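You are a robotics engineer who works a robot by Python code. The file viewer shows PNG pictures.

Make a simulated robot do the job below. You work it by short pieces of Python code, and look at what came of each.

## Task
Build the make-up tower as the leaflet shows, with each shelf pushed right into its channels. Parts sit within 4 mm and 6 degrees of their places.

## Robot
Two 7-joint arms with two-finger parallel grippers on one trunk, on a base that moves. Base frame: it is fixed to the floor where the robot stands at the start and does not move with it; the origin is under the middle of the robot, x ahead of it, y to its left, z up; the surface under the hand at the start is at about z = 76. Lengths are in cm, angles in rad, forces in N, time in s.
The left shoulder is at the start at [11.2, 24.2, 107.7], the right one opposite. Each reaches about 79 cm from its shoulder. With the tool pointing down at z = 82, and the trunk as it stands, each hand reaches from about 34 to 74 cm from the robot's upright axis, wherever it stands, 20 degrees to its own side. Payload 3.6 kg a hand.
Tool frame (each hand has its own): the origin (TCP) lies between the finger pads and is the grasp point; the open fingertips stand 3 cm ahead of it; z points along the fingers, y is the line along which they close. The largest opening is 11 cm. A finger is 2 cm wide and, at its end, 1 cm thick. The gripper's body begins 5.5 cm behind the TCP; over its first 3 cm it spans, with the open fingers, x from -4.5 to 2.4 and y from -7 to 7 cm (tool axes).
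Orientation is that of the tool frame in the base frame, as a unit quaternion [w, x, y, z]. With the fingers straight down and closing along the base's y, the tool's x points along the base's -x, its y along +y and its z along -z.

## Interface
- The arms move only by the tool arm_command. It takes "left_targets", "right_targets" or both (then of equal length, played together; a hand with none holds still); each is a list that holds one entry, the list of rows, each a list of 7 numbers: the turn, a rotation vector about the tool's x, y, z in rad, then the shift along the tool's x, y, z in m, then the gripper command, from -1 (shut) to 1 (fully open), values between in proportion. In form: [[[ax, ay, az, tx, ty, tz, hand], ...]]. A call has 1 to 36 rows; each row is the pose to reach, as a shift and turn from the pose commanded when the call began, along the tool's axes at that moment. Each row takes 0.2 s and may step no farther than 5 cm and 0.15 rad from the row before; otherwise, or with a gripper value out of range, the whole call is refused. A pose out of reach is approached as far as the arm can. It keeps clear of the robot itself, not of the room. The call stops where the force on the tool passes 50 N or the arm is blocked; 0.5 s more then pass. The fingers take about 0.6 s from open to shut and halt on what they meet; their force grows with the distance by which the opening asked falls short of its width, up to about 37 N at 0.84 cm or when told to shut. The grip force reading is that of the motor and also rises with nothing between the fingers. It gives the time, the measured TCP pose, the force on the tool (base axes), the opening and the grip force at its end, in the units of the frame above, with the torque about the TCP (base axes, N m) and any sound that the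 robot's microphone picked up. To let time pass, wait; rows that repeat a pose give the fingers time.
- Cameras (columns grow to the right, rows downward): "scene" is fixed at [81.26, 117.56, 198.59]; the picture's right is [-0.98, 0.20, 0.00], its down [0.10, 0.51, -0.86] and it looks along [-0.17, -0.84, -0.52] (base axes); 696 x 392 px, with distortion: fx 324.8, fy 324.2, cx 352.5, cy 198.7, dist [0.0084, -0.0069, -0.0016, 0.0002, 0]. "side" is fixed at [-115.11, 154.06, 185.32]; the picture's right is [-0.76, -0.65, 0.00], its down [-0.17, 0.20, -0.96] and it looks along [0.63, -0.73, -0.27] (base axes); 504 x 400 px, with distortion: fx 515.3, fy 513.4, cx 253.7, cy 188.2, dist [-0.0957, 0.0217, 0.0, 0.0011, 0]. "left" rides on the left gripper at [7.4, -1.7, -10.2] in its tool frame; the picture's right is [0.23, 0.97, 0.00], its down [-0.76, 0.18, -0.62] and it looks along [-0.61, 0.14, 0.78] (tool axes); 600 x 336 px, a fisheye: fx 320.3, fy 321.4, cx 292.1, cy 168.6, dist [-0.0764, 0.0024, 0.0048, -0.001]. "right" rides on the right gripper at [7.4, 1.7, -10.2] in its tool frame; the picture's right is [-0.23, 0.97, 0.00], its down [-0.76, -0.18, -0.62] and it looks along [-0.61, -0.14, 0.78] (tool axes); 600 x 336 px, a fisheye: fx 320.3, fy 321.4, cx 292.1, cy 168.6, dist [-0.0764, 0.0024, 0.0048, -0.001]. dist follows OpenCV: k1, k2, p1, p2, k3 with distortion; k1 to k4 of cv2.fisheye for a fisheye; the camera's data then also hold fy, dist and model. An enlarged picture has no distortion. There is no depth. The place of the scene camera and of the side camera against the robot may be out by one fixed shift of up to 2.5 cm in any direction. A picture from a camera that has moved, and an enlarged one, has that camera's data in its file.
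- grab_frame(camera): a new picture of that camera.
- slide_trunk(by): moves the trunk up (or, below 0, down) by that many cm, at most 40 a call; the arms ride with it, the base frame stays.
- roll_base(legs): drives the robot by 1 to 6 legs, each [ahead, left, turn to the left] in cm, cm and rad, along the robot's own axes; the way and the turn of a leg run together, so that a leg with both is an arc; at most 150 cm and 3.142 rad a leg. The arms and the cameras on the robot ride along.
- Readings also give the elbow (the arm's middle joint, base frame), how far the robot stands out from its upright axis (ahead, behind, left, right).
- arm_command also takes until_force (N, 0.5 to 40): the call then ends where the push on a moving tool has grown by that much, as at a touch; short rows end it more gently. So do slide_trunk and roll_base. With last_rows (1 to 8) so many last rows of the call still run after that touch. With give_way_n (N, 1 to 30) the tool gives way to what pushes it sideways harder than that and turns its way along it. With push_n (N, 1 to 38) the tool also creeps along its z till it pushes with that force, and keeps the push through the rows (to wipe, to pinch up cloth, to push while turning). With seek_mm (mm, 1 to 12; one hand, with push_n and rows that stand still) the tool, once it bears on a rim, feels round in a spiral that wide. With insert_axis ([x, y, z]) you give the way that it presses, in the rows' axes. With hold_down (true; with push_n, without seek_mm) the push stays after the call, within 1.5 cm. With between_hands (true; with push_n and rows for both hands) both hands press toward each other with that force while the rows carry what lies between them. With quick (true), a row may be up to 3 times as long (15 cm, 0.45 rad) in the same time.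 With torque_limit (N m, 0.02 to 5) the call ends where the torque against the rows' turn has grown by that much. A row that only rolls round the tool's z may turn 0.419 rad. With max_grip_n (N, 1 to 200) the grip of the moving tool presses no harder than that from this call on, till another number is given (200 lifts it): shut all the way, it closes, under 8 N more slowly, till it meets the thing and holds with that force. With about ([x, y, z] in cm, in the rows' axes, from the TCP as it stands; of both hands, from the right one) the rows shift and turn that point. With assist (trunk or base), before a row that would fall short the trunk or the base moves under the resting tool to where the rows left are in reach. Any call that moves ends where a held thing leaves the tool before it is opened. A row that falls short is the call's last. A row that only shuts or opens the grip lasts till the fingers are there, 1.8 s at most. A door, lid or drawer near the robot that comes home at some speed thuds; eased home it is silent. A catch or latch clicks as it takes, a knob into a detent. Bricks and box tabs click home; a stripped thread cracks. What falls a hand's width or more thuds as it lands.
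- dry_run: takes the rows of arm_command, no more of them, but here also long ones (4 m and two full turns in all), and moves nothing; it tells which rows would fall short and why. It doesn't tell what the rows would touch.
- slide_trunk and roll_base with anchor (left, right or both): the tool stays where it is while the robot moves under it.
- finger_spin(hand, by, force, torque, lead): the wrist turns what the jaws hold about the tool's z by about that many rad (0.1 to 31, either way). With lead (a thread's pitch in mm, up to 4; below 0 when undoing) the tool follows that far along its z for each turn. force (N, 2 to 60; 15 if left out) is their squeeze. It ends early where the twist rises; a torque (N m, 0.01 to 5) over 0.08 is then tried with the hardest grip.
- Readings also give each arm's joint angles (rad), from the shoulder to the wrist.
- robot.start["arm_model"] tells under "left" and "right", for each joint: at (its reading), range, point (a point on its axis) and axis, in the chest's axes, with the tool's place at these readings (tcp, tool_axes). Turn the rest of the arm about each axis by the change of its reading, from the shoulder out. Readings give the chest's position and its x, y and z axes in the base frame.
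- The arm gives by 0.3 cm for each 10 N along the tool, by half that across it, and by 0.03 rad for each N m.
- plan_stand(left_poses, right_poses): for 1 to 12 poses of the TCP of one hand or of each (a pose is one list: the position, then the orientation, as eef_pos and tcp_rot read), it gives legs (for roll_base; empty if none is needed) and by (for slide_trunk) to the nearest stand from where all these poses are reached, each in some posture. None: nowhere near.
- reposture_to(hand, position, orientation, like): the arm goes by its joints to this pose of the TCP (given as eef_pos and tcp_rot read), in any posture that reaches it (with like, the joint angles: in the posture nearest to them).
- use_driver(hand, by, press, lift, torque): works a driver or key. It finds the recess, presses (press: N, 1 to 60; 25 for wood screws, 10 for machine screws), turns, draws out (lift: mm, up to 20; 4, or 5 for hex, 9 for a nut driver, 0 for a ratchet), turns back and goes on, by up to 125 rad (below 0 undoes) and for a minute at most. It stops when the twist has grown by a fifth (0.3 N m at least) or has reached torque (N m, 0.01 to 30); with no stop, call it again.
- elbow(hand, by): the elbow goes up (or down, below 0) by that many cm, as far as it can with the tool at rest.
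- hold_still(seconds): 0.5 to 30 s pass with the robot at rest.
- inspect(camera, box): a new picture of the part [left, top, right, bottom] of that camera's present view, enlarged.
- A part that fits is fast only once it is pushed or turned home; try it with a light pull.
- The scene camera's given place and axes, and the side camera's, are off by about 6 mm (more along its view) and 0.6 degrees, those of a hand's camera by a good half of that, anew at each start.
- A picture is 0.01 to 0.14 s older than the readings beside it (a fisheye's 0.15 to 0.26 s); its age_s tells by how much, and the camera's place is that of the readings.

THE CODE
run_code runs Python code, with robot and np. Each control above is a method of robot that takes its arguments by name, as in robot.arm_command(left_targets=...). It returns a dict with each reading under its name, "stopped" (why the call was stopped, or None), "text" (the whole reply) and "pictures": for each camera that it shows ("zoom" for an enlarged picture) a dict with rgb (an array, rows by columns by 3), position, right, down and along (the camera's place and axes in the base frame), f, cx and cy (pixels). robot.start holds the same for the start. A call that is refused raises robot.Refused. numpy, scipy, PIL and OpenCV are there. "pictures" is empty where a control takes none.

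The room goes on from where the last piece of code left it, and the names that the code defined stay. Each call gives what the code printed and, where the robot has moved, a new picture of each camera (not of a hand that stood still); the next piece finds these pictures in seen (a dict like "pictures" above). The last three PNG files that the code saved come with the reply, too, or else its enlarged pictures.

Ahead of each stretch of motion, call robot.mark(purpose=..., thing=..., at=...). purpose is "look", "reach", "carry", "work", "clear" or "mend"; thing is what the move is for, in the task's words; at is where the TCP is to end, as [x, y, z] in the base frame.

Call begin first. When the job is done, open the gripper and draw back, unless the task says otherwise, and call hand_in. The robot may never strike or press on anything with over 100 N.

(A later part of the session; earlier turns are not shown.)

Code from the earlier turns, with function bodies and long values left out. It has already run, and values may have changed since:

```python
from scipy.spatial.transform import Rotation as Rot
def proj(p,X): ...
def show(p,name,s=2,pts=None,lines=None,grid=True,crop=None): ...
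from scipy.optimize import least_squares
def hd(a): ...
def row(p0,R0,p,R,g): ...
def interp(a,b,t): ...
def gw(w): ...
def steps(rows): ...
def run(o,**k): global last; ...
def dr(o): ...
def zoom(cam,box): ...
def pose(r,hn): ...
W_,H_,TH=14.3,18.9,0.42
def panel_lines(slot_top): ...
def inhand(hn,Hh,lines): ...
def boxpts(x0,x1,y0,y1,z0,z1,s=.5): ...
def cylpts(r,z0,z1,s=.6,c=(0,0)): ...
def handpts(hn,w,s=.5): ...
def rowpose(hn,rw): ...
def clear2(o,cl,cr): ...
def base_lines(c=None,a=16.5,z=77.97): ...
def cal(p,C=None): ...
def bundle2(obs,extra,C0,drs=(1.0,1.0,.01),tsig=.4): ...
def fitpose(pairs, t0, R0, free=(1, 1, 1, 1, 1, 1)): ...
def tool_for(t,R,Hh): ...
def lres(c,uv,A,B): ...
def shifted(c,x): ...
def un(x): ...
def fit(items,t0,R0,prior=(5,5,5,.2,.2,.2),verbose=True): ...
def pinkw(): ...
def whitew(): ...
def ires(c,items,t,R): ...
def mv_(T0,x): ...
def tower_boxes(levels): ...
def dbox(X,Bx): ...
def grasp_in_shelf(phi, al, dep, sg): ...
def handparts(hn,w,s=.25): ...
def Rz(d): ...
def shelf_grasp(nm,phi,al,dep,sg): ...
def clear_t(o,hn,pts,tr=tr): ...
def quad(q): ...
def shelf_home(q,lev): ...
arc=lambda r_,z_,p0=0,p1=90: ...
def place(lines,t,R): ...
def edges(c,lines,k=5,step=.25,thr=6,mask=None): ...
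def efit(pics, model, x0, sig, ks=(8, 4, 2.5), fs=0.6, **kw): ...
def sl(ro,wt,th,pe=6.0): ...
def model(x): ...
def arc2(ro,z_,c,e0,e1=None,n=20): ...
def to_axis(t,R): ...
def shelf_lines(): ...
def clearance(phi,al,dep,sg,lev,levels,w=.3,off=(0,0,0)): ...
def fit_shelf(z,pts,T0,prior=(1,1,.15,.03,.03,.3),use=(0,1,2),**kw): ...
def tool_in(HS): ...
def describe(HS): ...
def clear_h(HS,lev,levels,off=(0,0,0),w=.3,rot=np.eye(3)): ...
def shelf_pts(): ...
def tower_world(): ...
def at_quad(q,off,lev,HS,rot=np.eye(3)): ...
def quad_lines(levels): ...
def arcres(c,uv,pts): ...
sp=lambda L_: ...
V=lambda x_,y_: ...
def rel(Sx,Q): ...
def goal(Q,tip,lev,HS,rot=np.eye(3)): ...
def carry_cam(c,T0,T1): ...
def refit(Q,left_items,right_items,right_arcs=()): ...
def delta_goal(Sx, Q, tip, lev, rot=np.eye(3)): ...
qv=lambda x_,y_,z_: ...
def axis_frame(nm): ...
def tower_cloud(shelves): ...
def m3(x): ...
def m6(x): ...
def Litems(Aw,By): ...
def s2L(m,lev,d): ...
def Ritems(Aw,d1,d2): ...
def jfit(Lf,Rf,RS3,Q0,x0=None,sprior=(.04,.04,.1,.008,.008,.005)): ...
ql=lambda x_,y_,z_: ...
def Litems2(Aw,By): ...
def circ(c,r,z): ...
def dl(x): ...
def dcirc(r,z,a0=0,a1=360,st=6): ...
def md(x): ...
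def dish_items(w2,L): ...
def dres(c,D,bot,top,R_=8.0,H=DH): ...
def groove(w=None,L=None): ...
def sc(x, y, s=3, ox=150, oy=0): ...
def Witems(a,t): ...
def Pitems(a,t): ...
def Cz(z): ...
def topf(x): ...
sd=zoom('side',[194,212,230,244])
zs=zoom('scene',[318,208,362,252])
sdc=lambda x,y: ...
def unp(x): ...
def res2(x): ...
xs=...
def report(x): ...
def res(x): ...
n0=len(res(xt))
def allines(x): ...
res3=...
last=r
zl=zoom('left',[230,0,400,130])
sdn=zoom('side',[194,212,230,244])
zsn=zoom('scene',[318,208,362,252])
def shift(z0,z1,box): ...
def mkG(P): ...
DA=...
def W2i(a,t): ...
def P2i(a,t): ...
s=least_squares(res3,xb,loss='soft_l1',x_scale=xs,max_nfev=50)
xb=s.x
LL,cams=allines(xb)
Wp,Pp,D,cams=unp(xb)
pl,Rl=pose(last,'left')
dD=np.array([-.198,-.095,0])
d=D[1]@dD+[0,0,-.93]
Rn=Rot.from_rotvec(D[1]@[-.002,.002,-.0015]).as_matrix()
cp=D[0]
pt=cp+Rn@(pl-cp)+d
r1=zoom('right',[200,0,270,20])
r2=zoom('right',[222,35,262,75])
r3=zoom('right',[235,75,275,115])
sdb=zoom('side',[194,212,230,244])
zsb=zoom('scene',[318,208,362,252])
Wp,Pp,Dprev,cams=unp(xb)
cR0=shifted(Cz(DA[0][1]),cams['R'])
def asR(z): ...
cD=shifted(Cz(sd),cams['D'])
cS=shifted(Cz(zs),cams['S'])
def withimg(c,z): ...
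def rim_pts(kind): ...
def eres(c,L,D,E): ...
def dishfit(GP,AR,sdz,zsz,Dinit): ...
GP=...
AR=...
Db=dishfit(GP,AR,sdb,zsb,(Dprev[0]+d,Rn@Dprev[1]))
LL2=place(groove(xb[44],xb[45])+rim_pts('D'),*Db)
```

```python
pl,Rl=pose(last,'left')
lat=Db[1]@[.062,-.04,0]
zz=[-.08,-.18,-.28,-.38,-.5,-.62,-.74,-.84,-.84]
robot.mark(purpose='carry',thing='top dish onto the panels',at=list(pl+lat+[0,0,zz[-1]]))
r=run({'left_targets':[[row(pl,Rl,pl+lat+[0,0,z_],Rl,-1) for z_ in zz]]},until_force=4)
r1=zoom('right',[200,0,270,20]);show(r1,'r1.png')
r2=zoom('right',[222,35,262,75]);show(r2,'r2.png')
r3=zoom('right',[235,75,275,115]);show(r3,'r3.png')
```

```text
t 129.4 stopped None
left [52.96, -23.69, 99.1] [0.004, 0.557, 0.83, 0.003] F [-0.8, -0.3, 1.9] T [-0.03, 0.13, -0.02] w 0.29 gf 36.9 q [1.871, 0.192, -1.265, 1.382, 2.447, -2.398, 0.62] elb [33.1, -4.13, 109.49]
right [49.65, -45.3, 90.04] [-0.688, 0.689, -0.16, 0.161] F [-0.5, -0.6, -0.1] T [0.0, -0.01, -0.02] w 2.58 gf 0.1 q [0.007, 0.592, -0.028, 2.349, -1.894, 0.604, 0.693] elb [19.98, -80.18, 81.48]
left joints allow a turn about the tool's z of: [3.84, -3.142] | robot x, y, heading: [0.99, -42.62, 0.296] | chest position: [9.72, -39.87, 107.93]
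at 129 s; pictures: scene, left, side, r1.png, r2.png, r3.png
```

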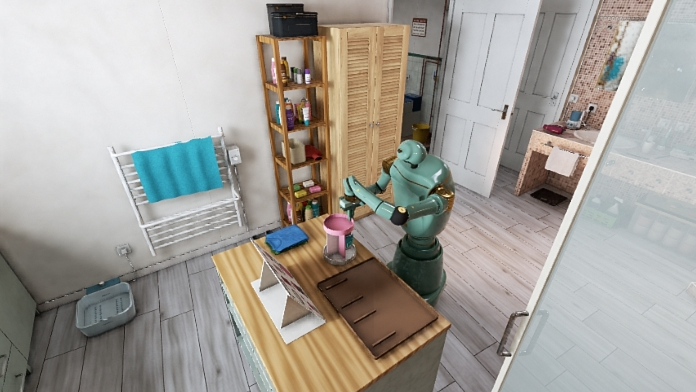

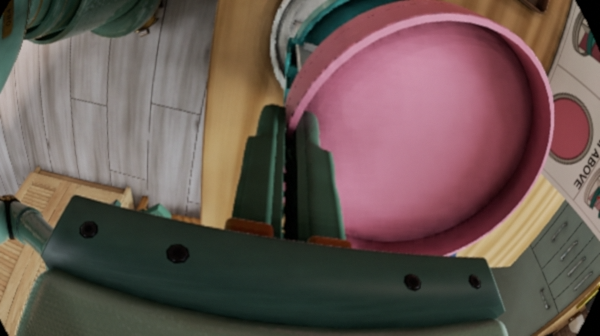

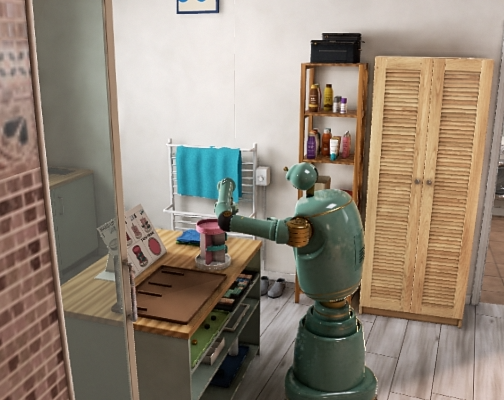

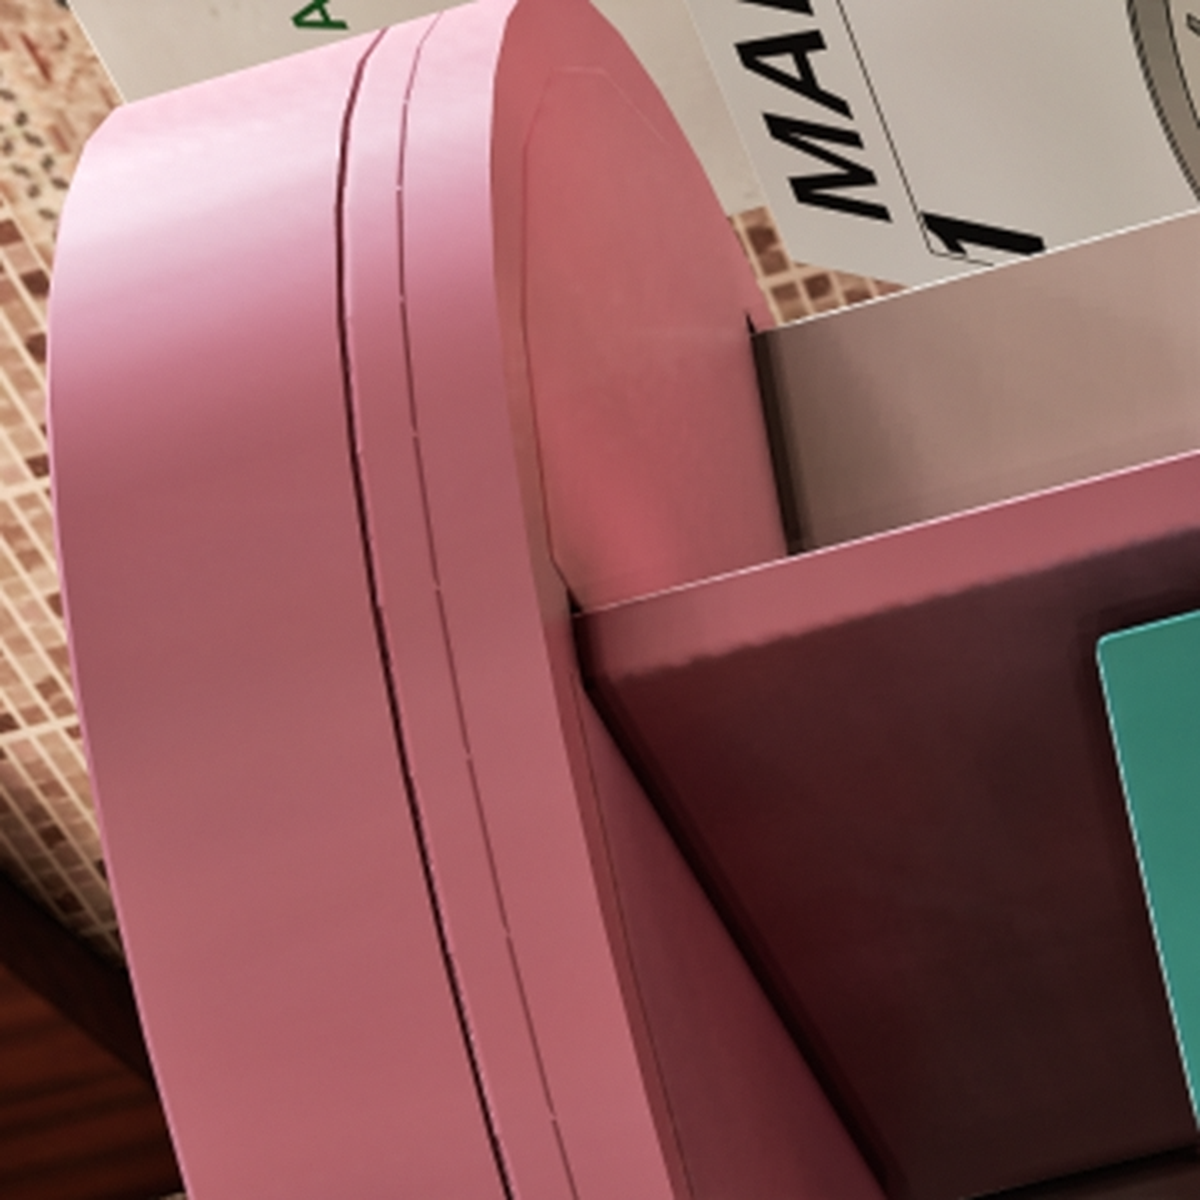

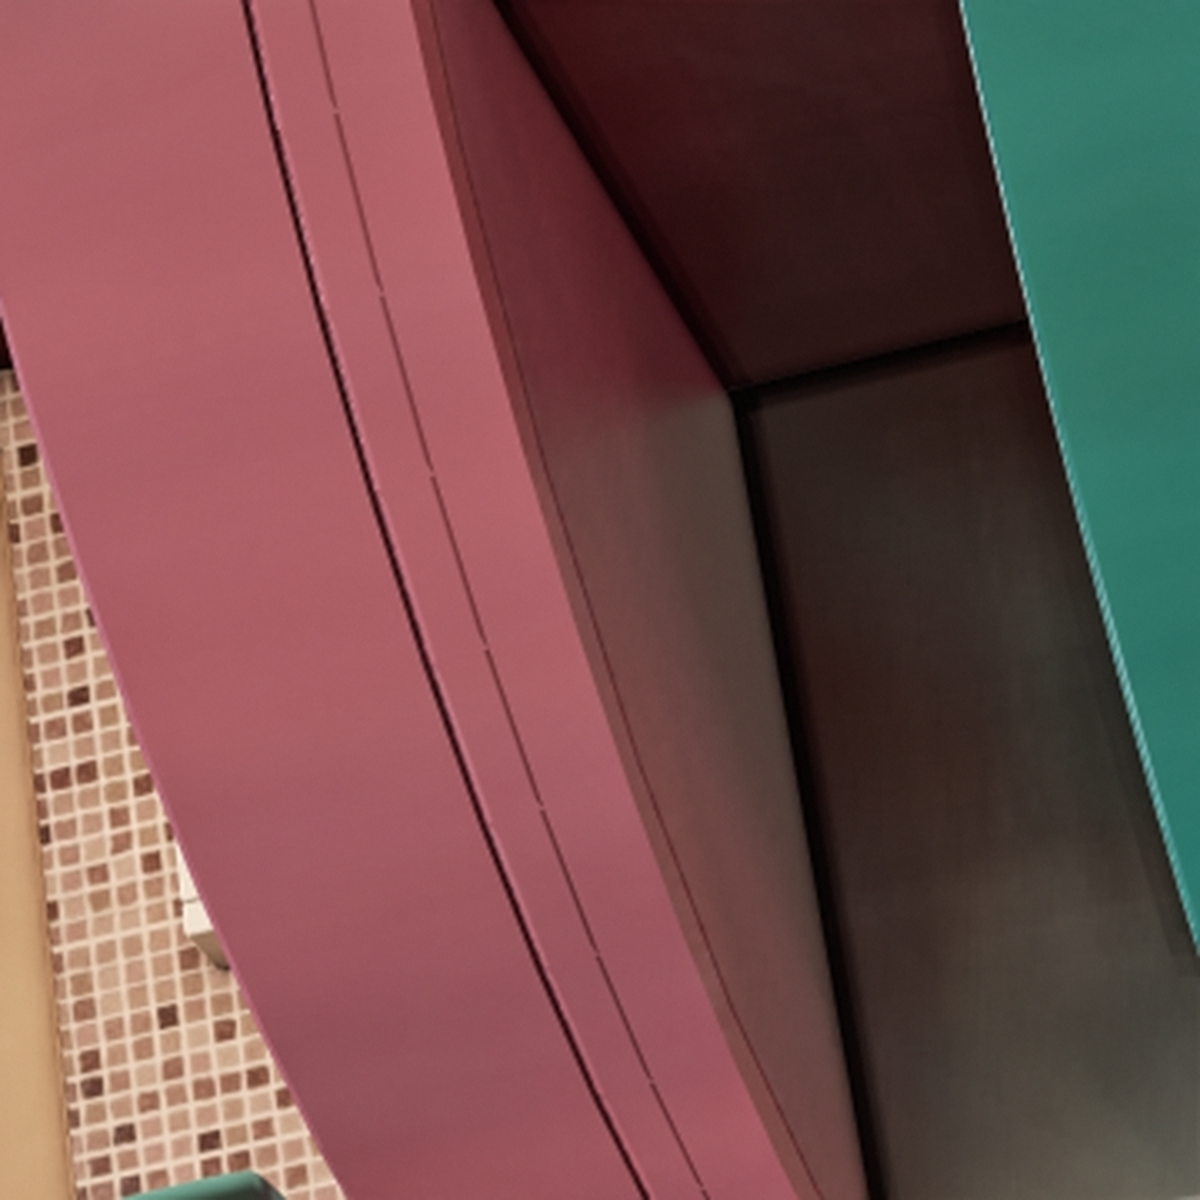

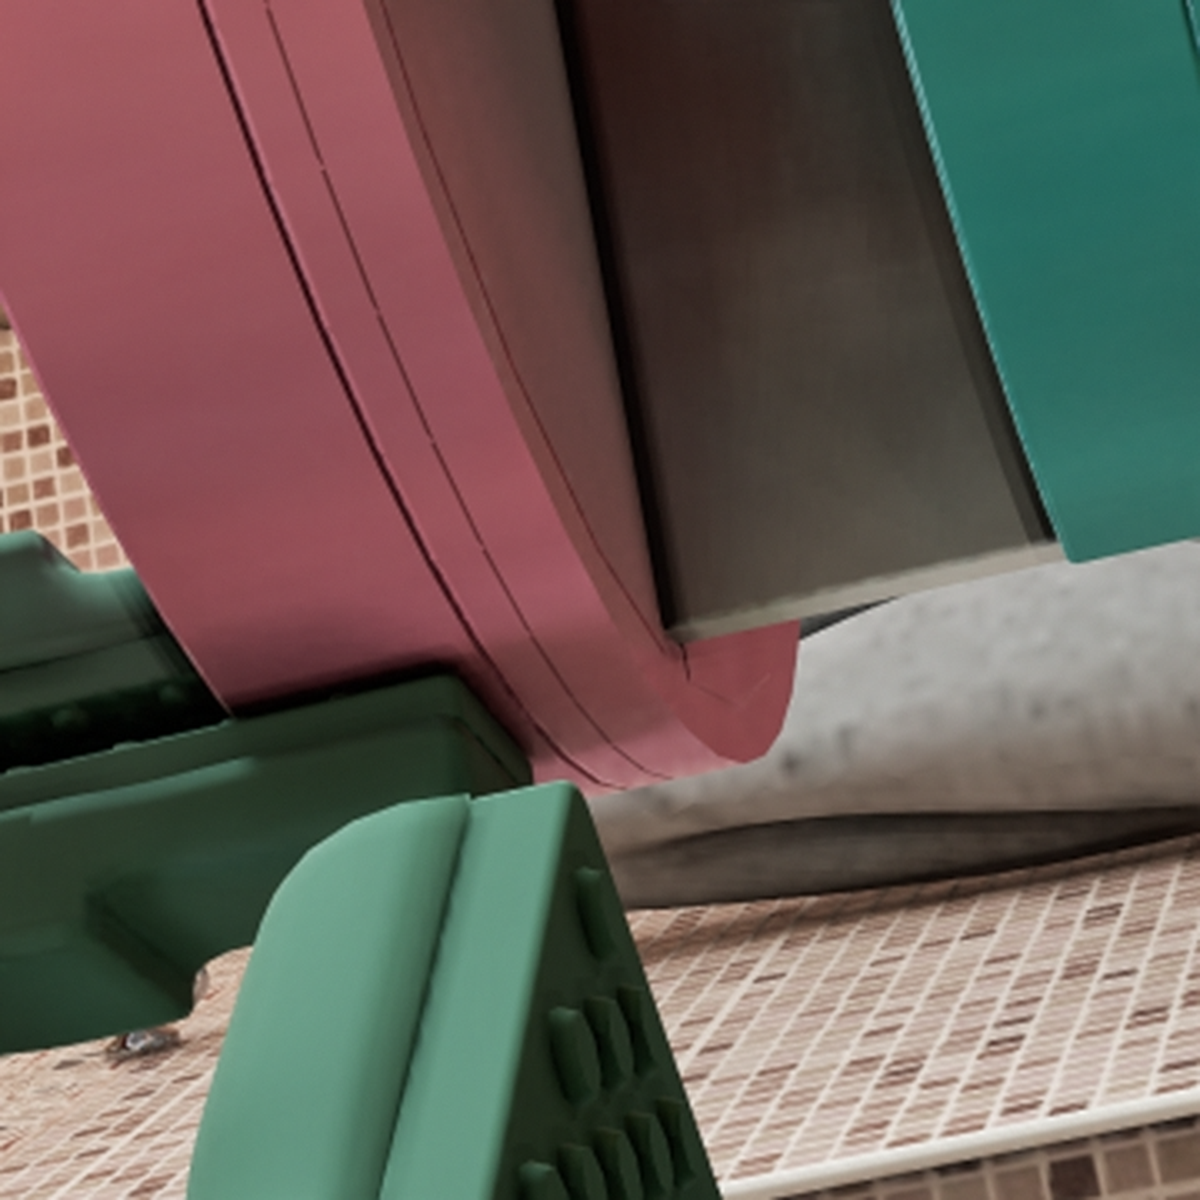

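```python
sdc_=zoom('side',[194,212,230,244]);zsc_=zoom('scene',[318,208,362,252])
GP=[(r1,[('Rb',(568,591)),('Rn',(582,686)),('Fr',(748,312)),('xm',(788,554)),('yp',(888,1198))]),(r2,[('mp',(731,398)),('xm',(866,1198)),('yp',(491,0))]),(r3,[('Nr',(664,630)),('Nl',(686,648))])]
AR=[(r1,[(515,8),(492,170),(497,350),(560,740),(668,1198),(620,45),(727,215)],[(90,145),(48,400),(80,740),(187,1198)]),(r2,[(411,0),(505,390),(620,760),(798,1198)],[(0,295),(345,1198)]),(r3,[(364,0),(490,350),(610,600),(690,725),(748,763),(798,660)],[(0,295),(232,715)])]
Dc_=dishfit(GP,AR,sdc_,zsc_,(Db[0]+lat+[0,0,-.85],Db[1]))
```

```text
pass 0 med 0.58 [-0.006  0.025  0.041  0.001 -0.004  0.008]
   white far [-0.067 -7.106  0.49 ]
   white near [0.003 7.21  0.606]
   pink right [-7.169 -0.011  0.538]
   pink left [ 7.147 -0.085  0.537]
pass 1 med 0.34 [ 0.002  0.009  0.047  0.003 -0.001  0.006]
   white far [-0.034 -7.101  0.504]
   white near [0.006 7.215 0.58 ]
   pink right [-7.15  -0.021  0.555]
   pink left [ 7.166 -0.065  0.508]
pass 2 med 0.31 [ 0.003  0.007  0.046  0.003 -0.001  0.006]
   white far [-0.029 -7.101  0.505]
   white near [0.006 7.215 0.581]
   pink right [-7.148 -0.023  0.556]
   pink left [ 7.168 -0.062  0.51 ]
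[ 0.  -0.2  1.   0.2 -0.5 -2.   0.5  0.1 -0.   0.3  0.6  1.2 -2.1 -2.4 -2.8  0.3  0.   0.1  1.6  1.2  1.4 -2.3 -0.5 -1.1  0.   1.2  0.9 -0.1  0.3
 -0.1] {'D': {0: np.float64(0.2499999999709162), 1: np.float64(-1.2499999995628257), 2: np.float64(1.4999999999444968)}, 'S': {0: np.float64(-0.24999999995841185), 1: np.float64(-0.2499999999527916), 2: np.float64(0.9999999999383277), 3: np.float64(-0.7499999999535889)}}
at 129 s; pictures: 356_zoom.png, 357_zoom.png
```

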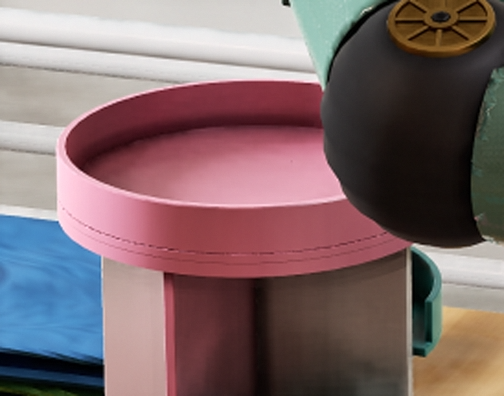

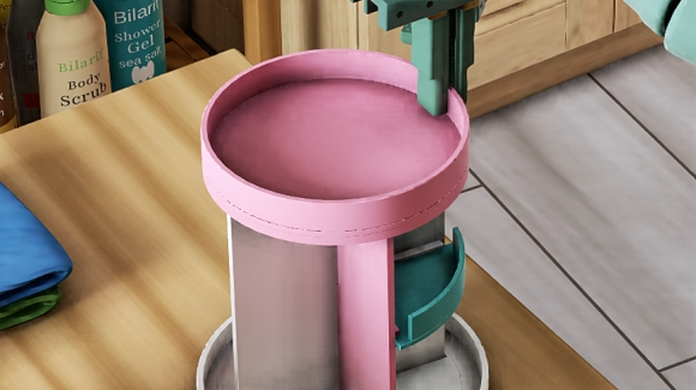

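```python
pl,Rl=pose(last,'left');g=gw(1.8)
rows=[row(pl,Rl,pl+[0,0,.08],Rl,gw(1.0)),row(pl,Rl,pl+[0,0,.15],Rl,g),row(pl,Rl,pl+[0,0,.9],Rl,g),row(pl,Rl,pl+[0,0,2.3],Rl,g)]
back=np.array([-13.,2.,0])
for s_,z_,w_ in((.04,3.5,1.9),(.2,4.1,3),(.45,4.3,5),(.7,4.2,7.5),(.9,4.0,10),(1,3.9,11),(1,3.9,11)):
    rows.append(row(pl,Rl,pl+back*s_+[0,0,z_],Rl,gw(w_)))
o={'left_targets':[rows]};print(steps(rows));dr(o)
t_=robot.dry_run(**o)['text']
if 'every row is in reach' in t_:
    robot.mark(purpose='clear',thing='top dish',at=list(pl+back+[0,0,3.9]))
    r=run(o)
    f1=zoom('right',[190,0,450,110]);show(f1,'f1.png')
    f2=zoom('scene',[312,208,368,272]);show(f2,'f2.png',s=3,crop=(150,0,550,390))
    f3=zoom('side',[186,212,240,276]);show(f3,'f3.png',s=3,crop=(50,0,450,396))
```

```text
(np.float64(3.294313282005827), np.float64(0.0))
11 rows: every row is in reach
t 132.3 stopped None
left [39.85, -21.6, 103.01] [0.005, 0.558, 0.83, 0.005] F [0.5, -0.3, -0.4] T [0.0, -0.01, -0.01] w 10.96 gf 0.0 q [2.054, 0.489, -1.314, 1.958, 2.71, -2.292, 0.887] elb [27.95, 3.62, 113.95]
right [49.67, -45.3, 90.03] [-0.688, 0.689, -0.16, 0.161] F [0.4, -0.2, -0.3] T [0.0, -0.02, 0.0] w 2.58 gf 0.1 q [0.01, 0.593, -0.023, 2.361, -1.908, 0.609, 0.712] elb [20.43, -79.93, 81.44]
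left joints allow a turn about the tool's z of: [4.189, -2.967] | robot x, y, heading: [0.99, -42.62, 0.296] | chest position: [9.84, -39.71, 107.58]
at 132 s; pictures: scene, left, side, f1.png, f2.png, f3.png
```

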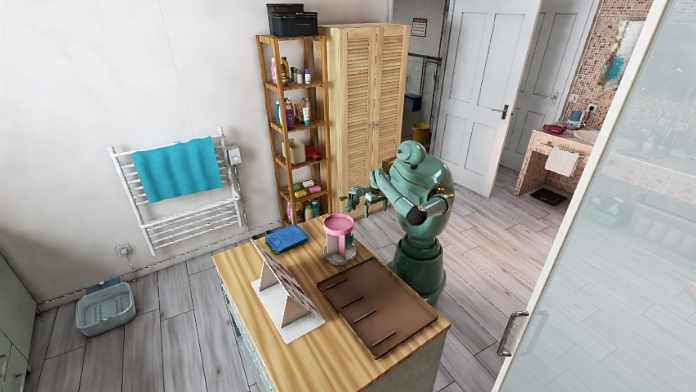

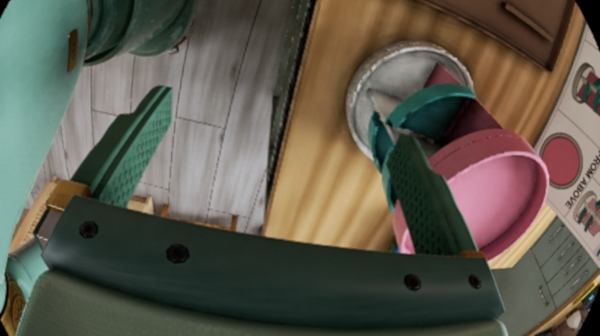

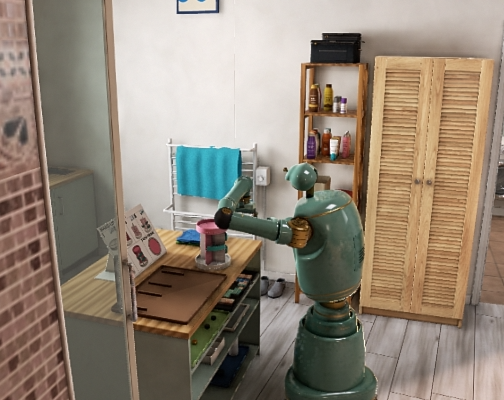

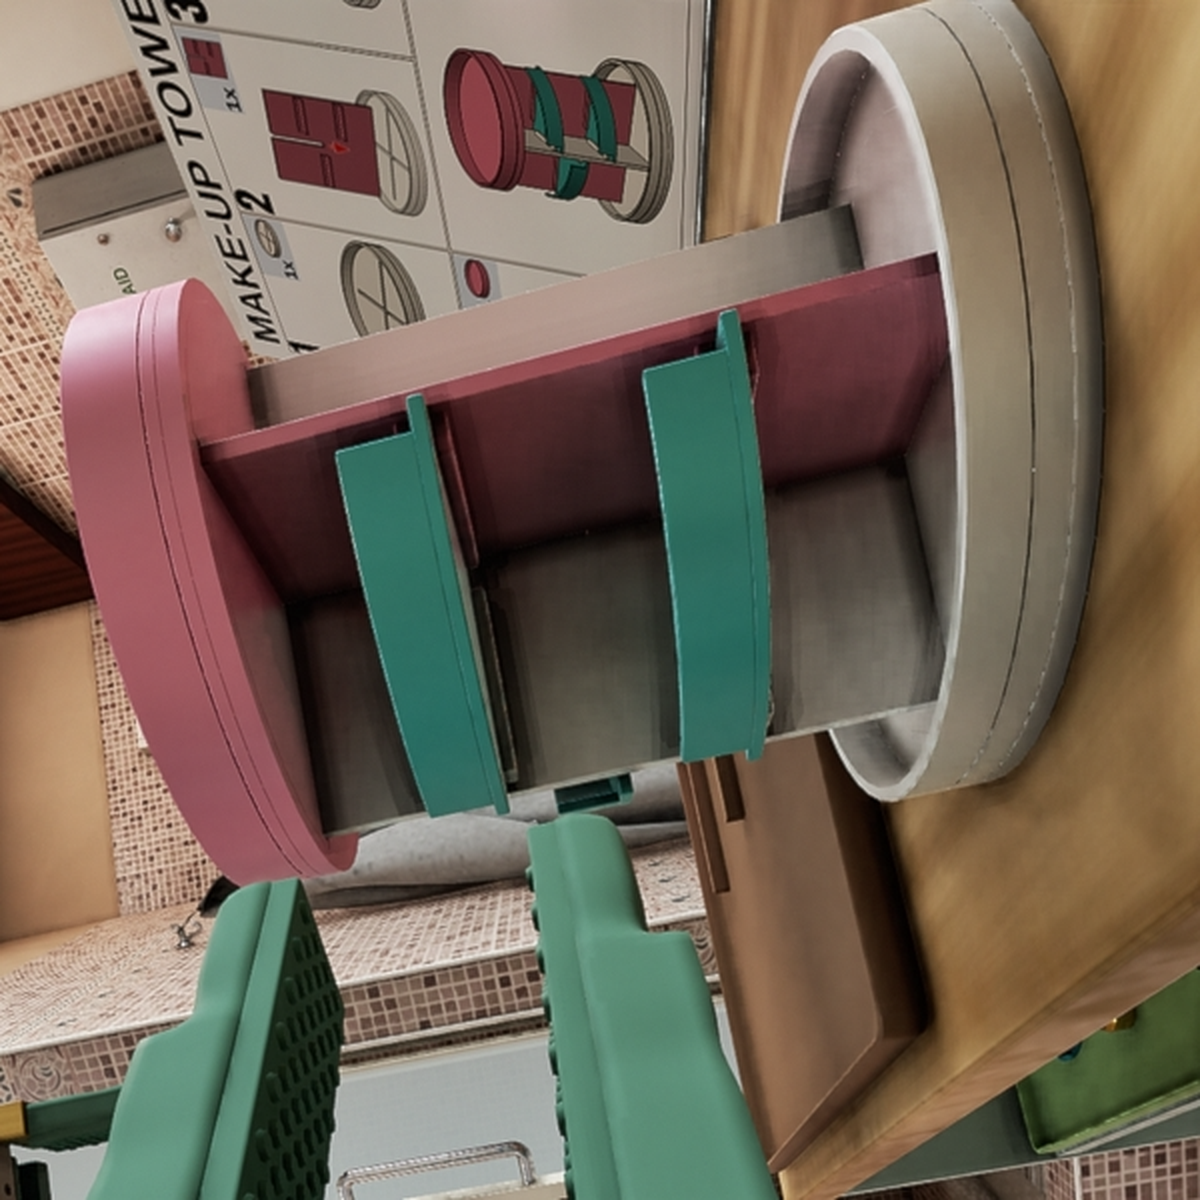

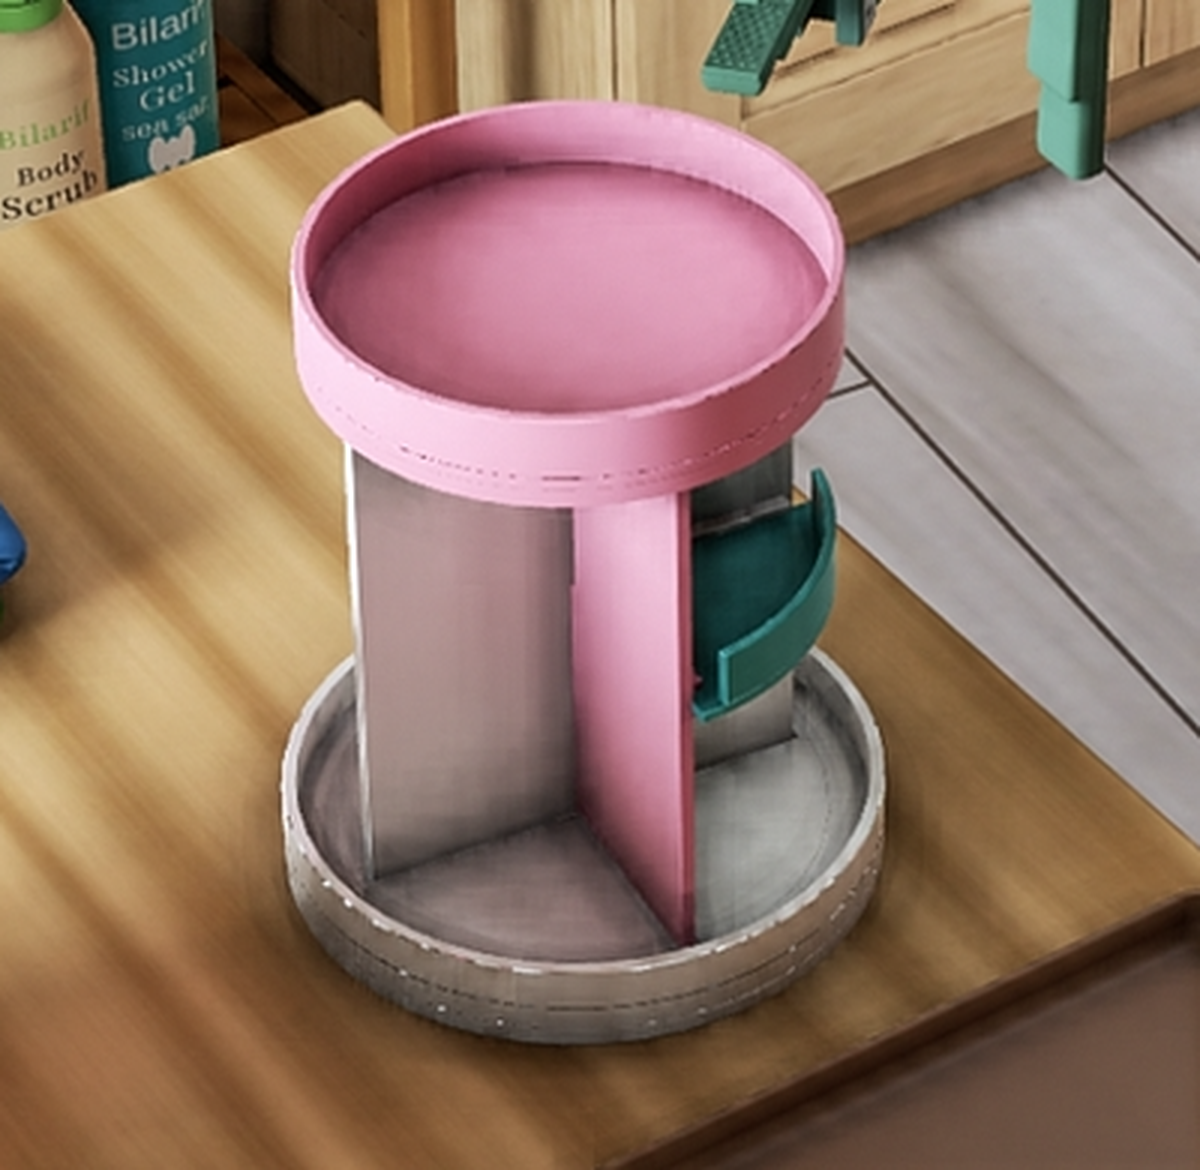

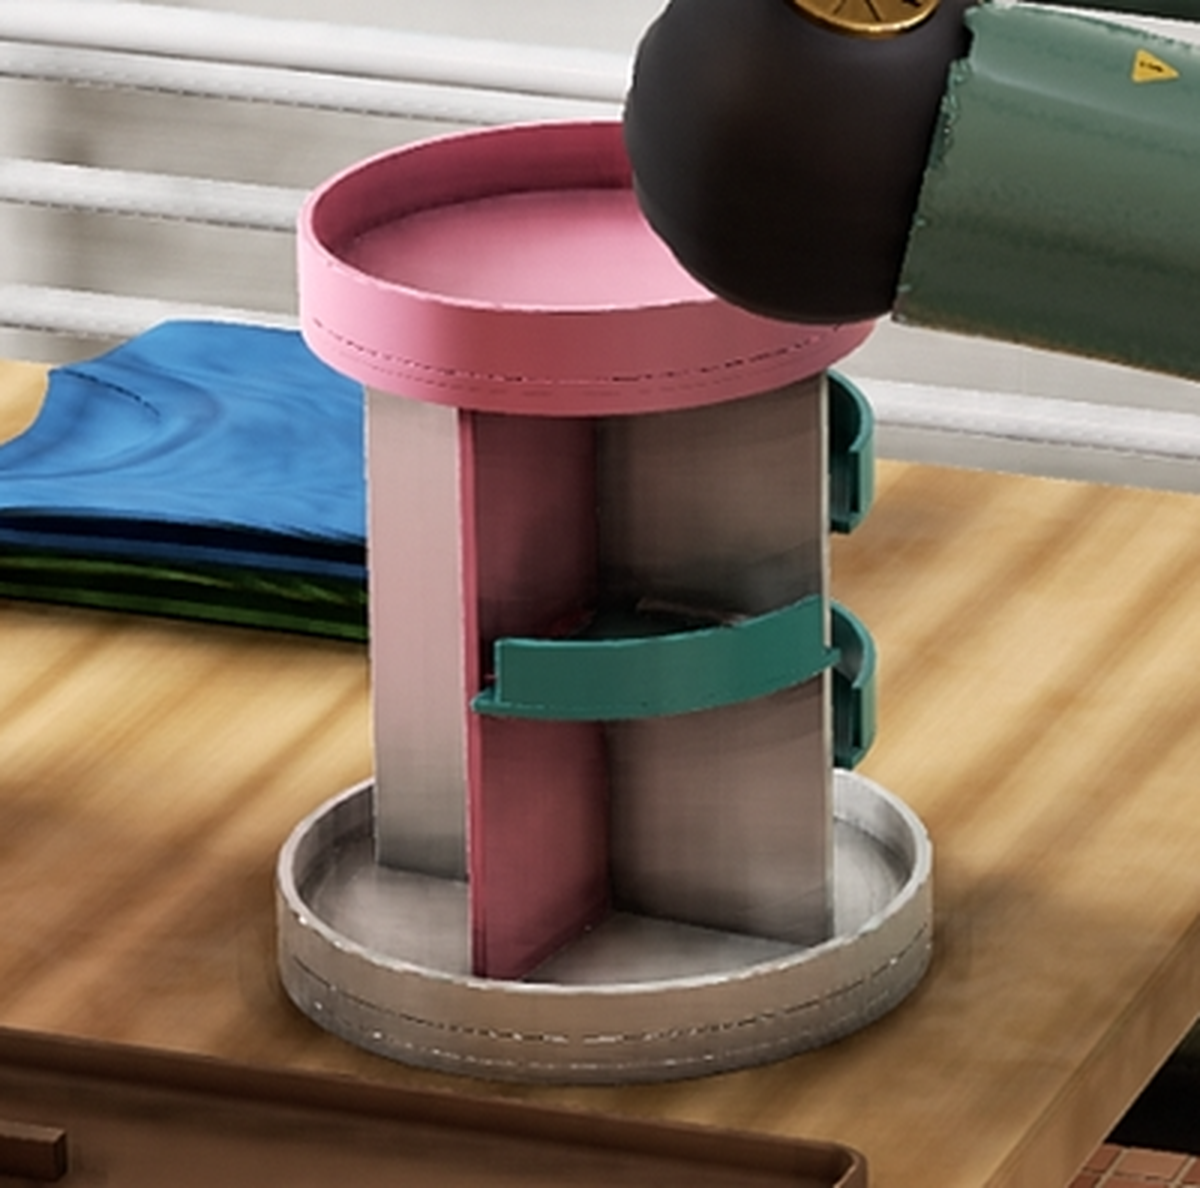

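```python
g1=zoom('right',[235,0,375,12]);show(g1,'g1.png')
g2=zoom('right',[250,35,380,120]);show(g2,'g2.png')
g3=zoom('left',[345,35,505,195]);show(g3,'g3.png')
sdf=zoom('side',[194,212,230,244]);zsf=zoom('scene',[318,208,362,252])
for k,c,z in(('D',cD,sdf),('S',cS,zsf)):
    L=rim_pts(k);E=edges(withimg(c,z),place(L,*Dc_),4);e=eres(c,L,Dc_,E);print(k,[round(float(np.median([v for v,q in zip(e,E) if q[0]==i])),2) for i in range(len(L))])
```

```text
D [0.12, 0.25, -0.25]
S [-0.25, -0.0, 0.5, 0.25]
at 132 s; pictures: g1.png, g2.png, g3.png
```

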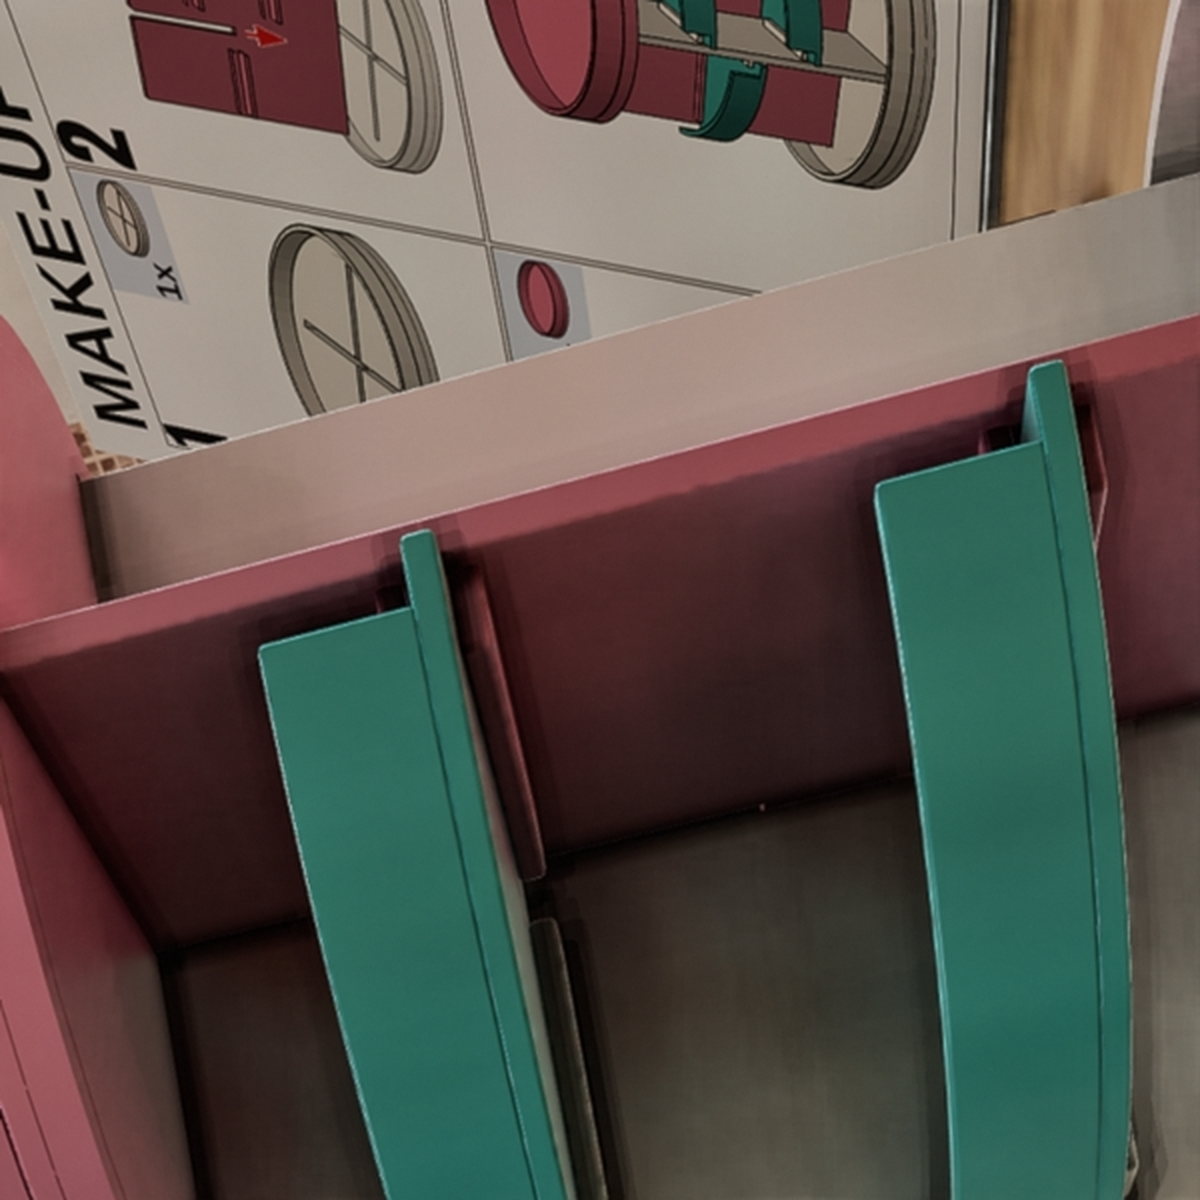

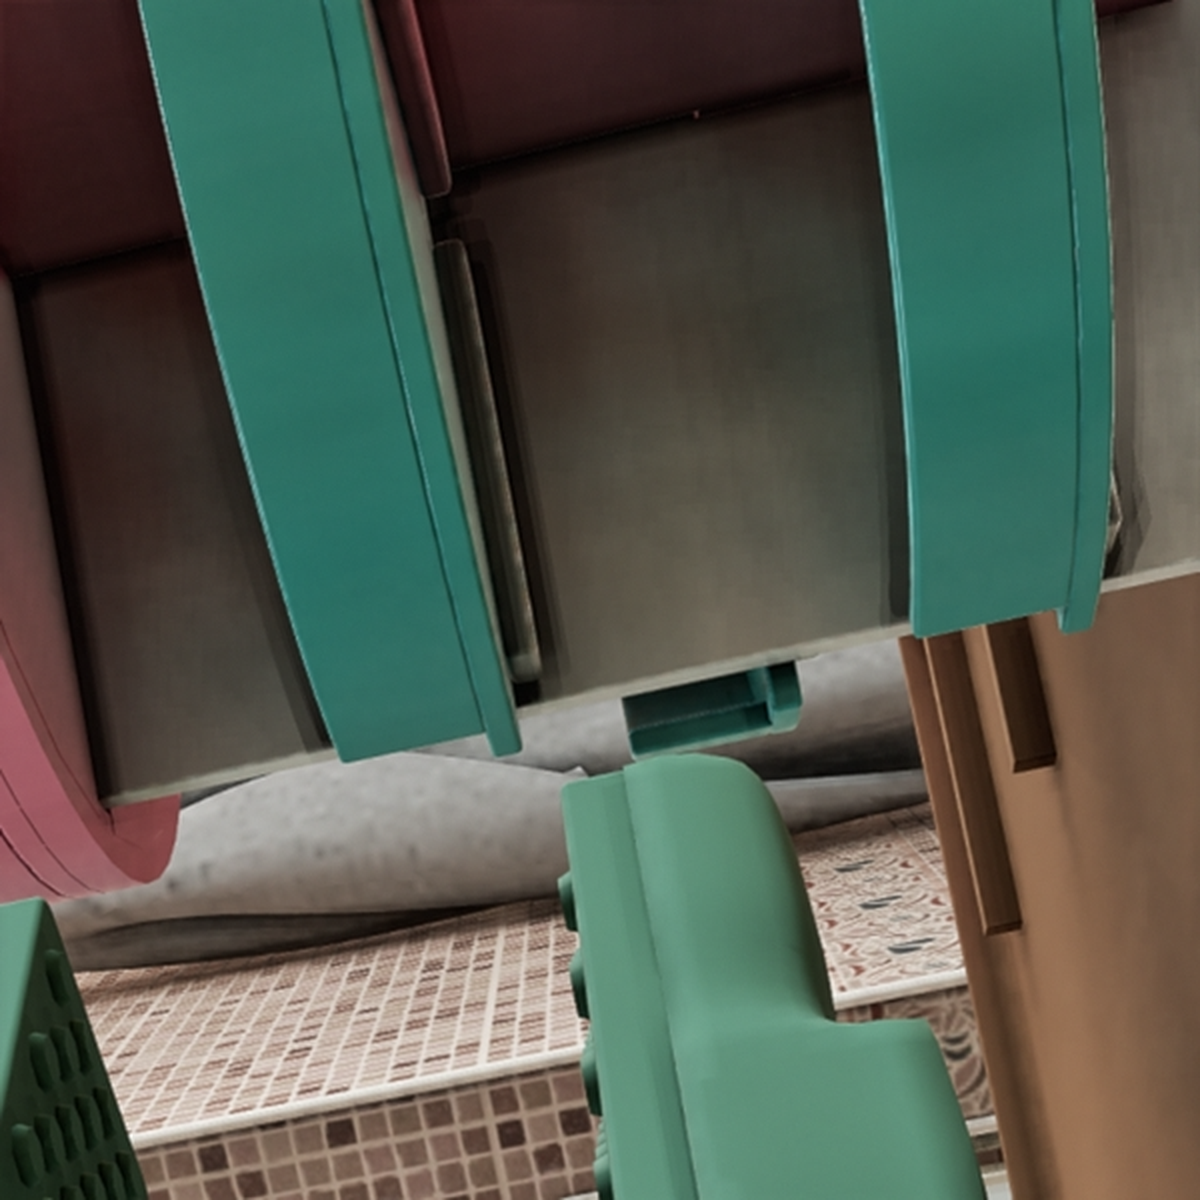

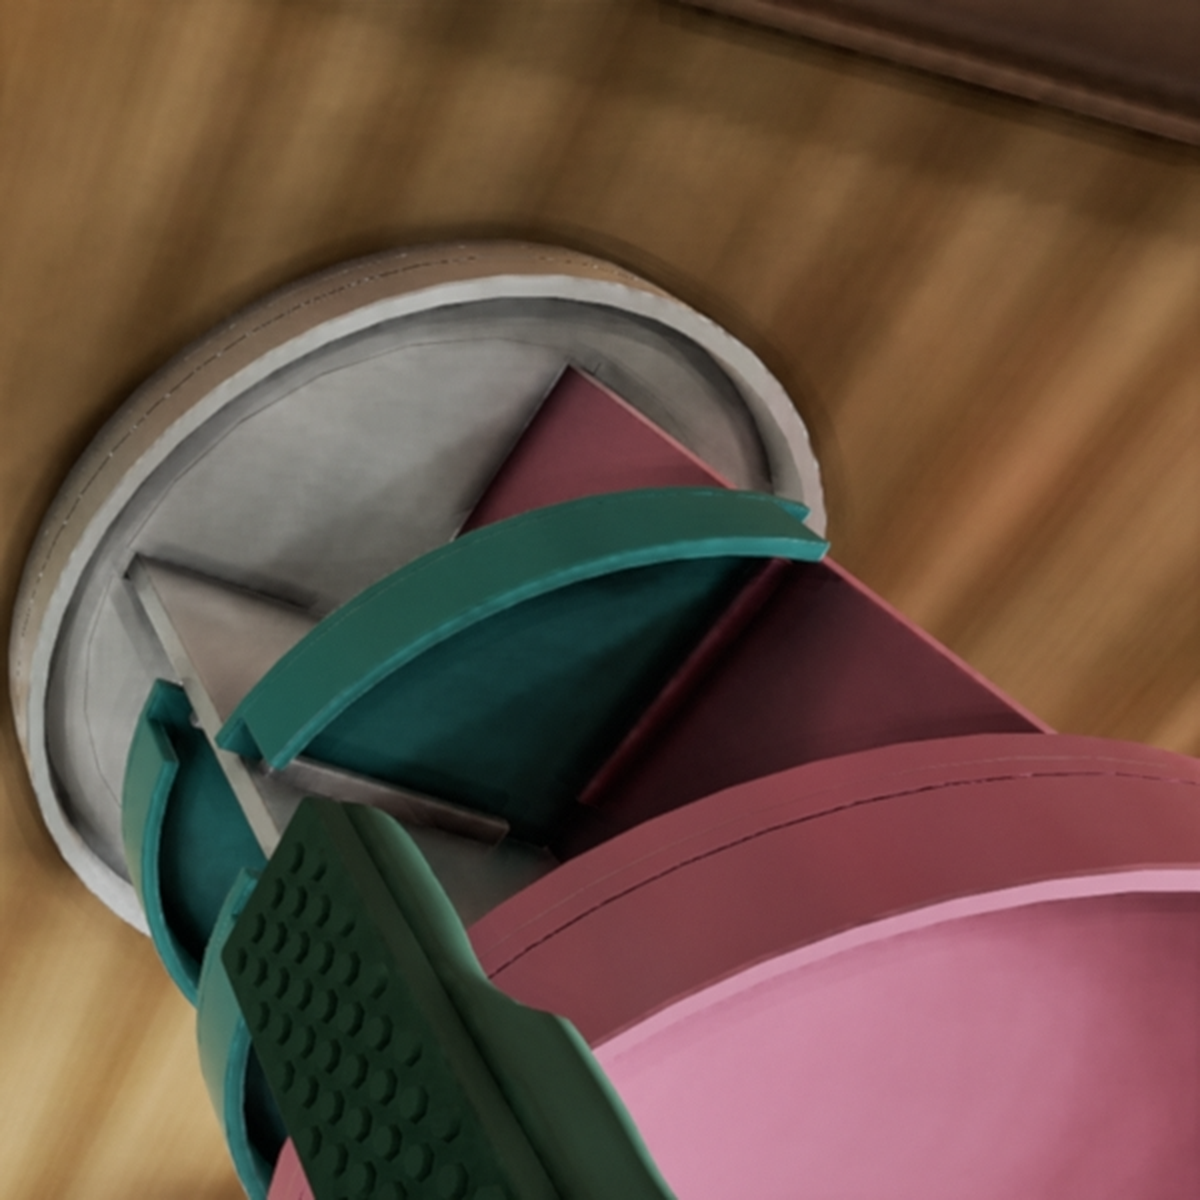

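Request:
hand_in()

```text
Handed in.
```

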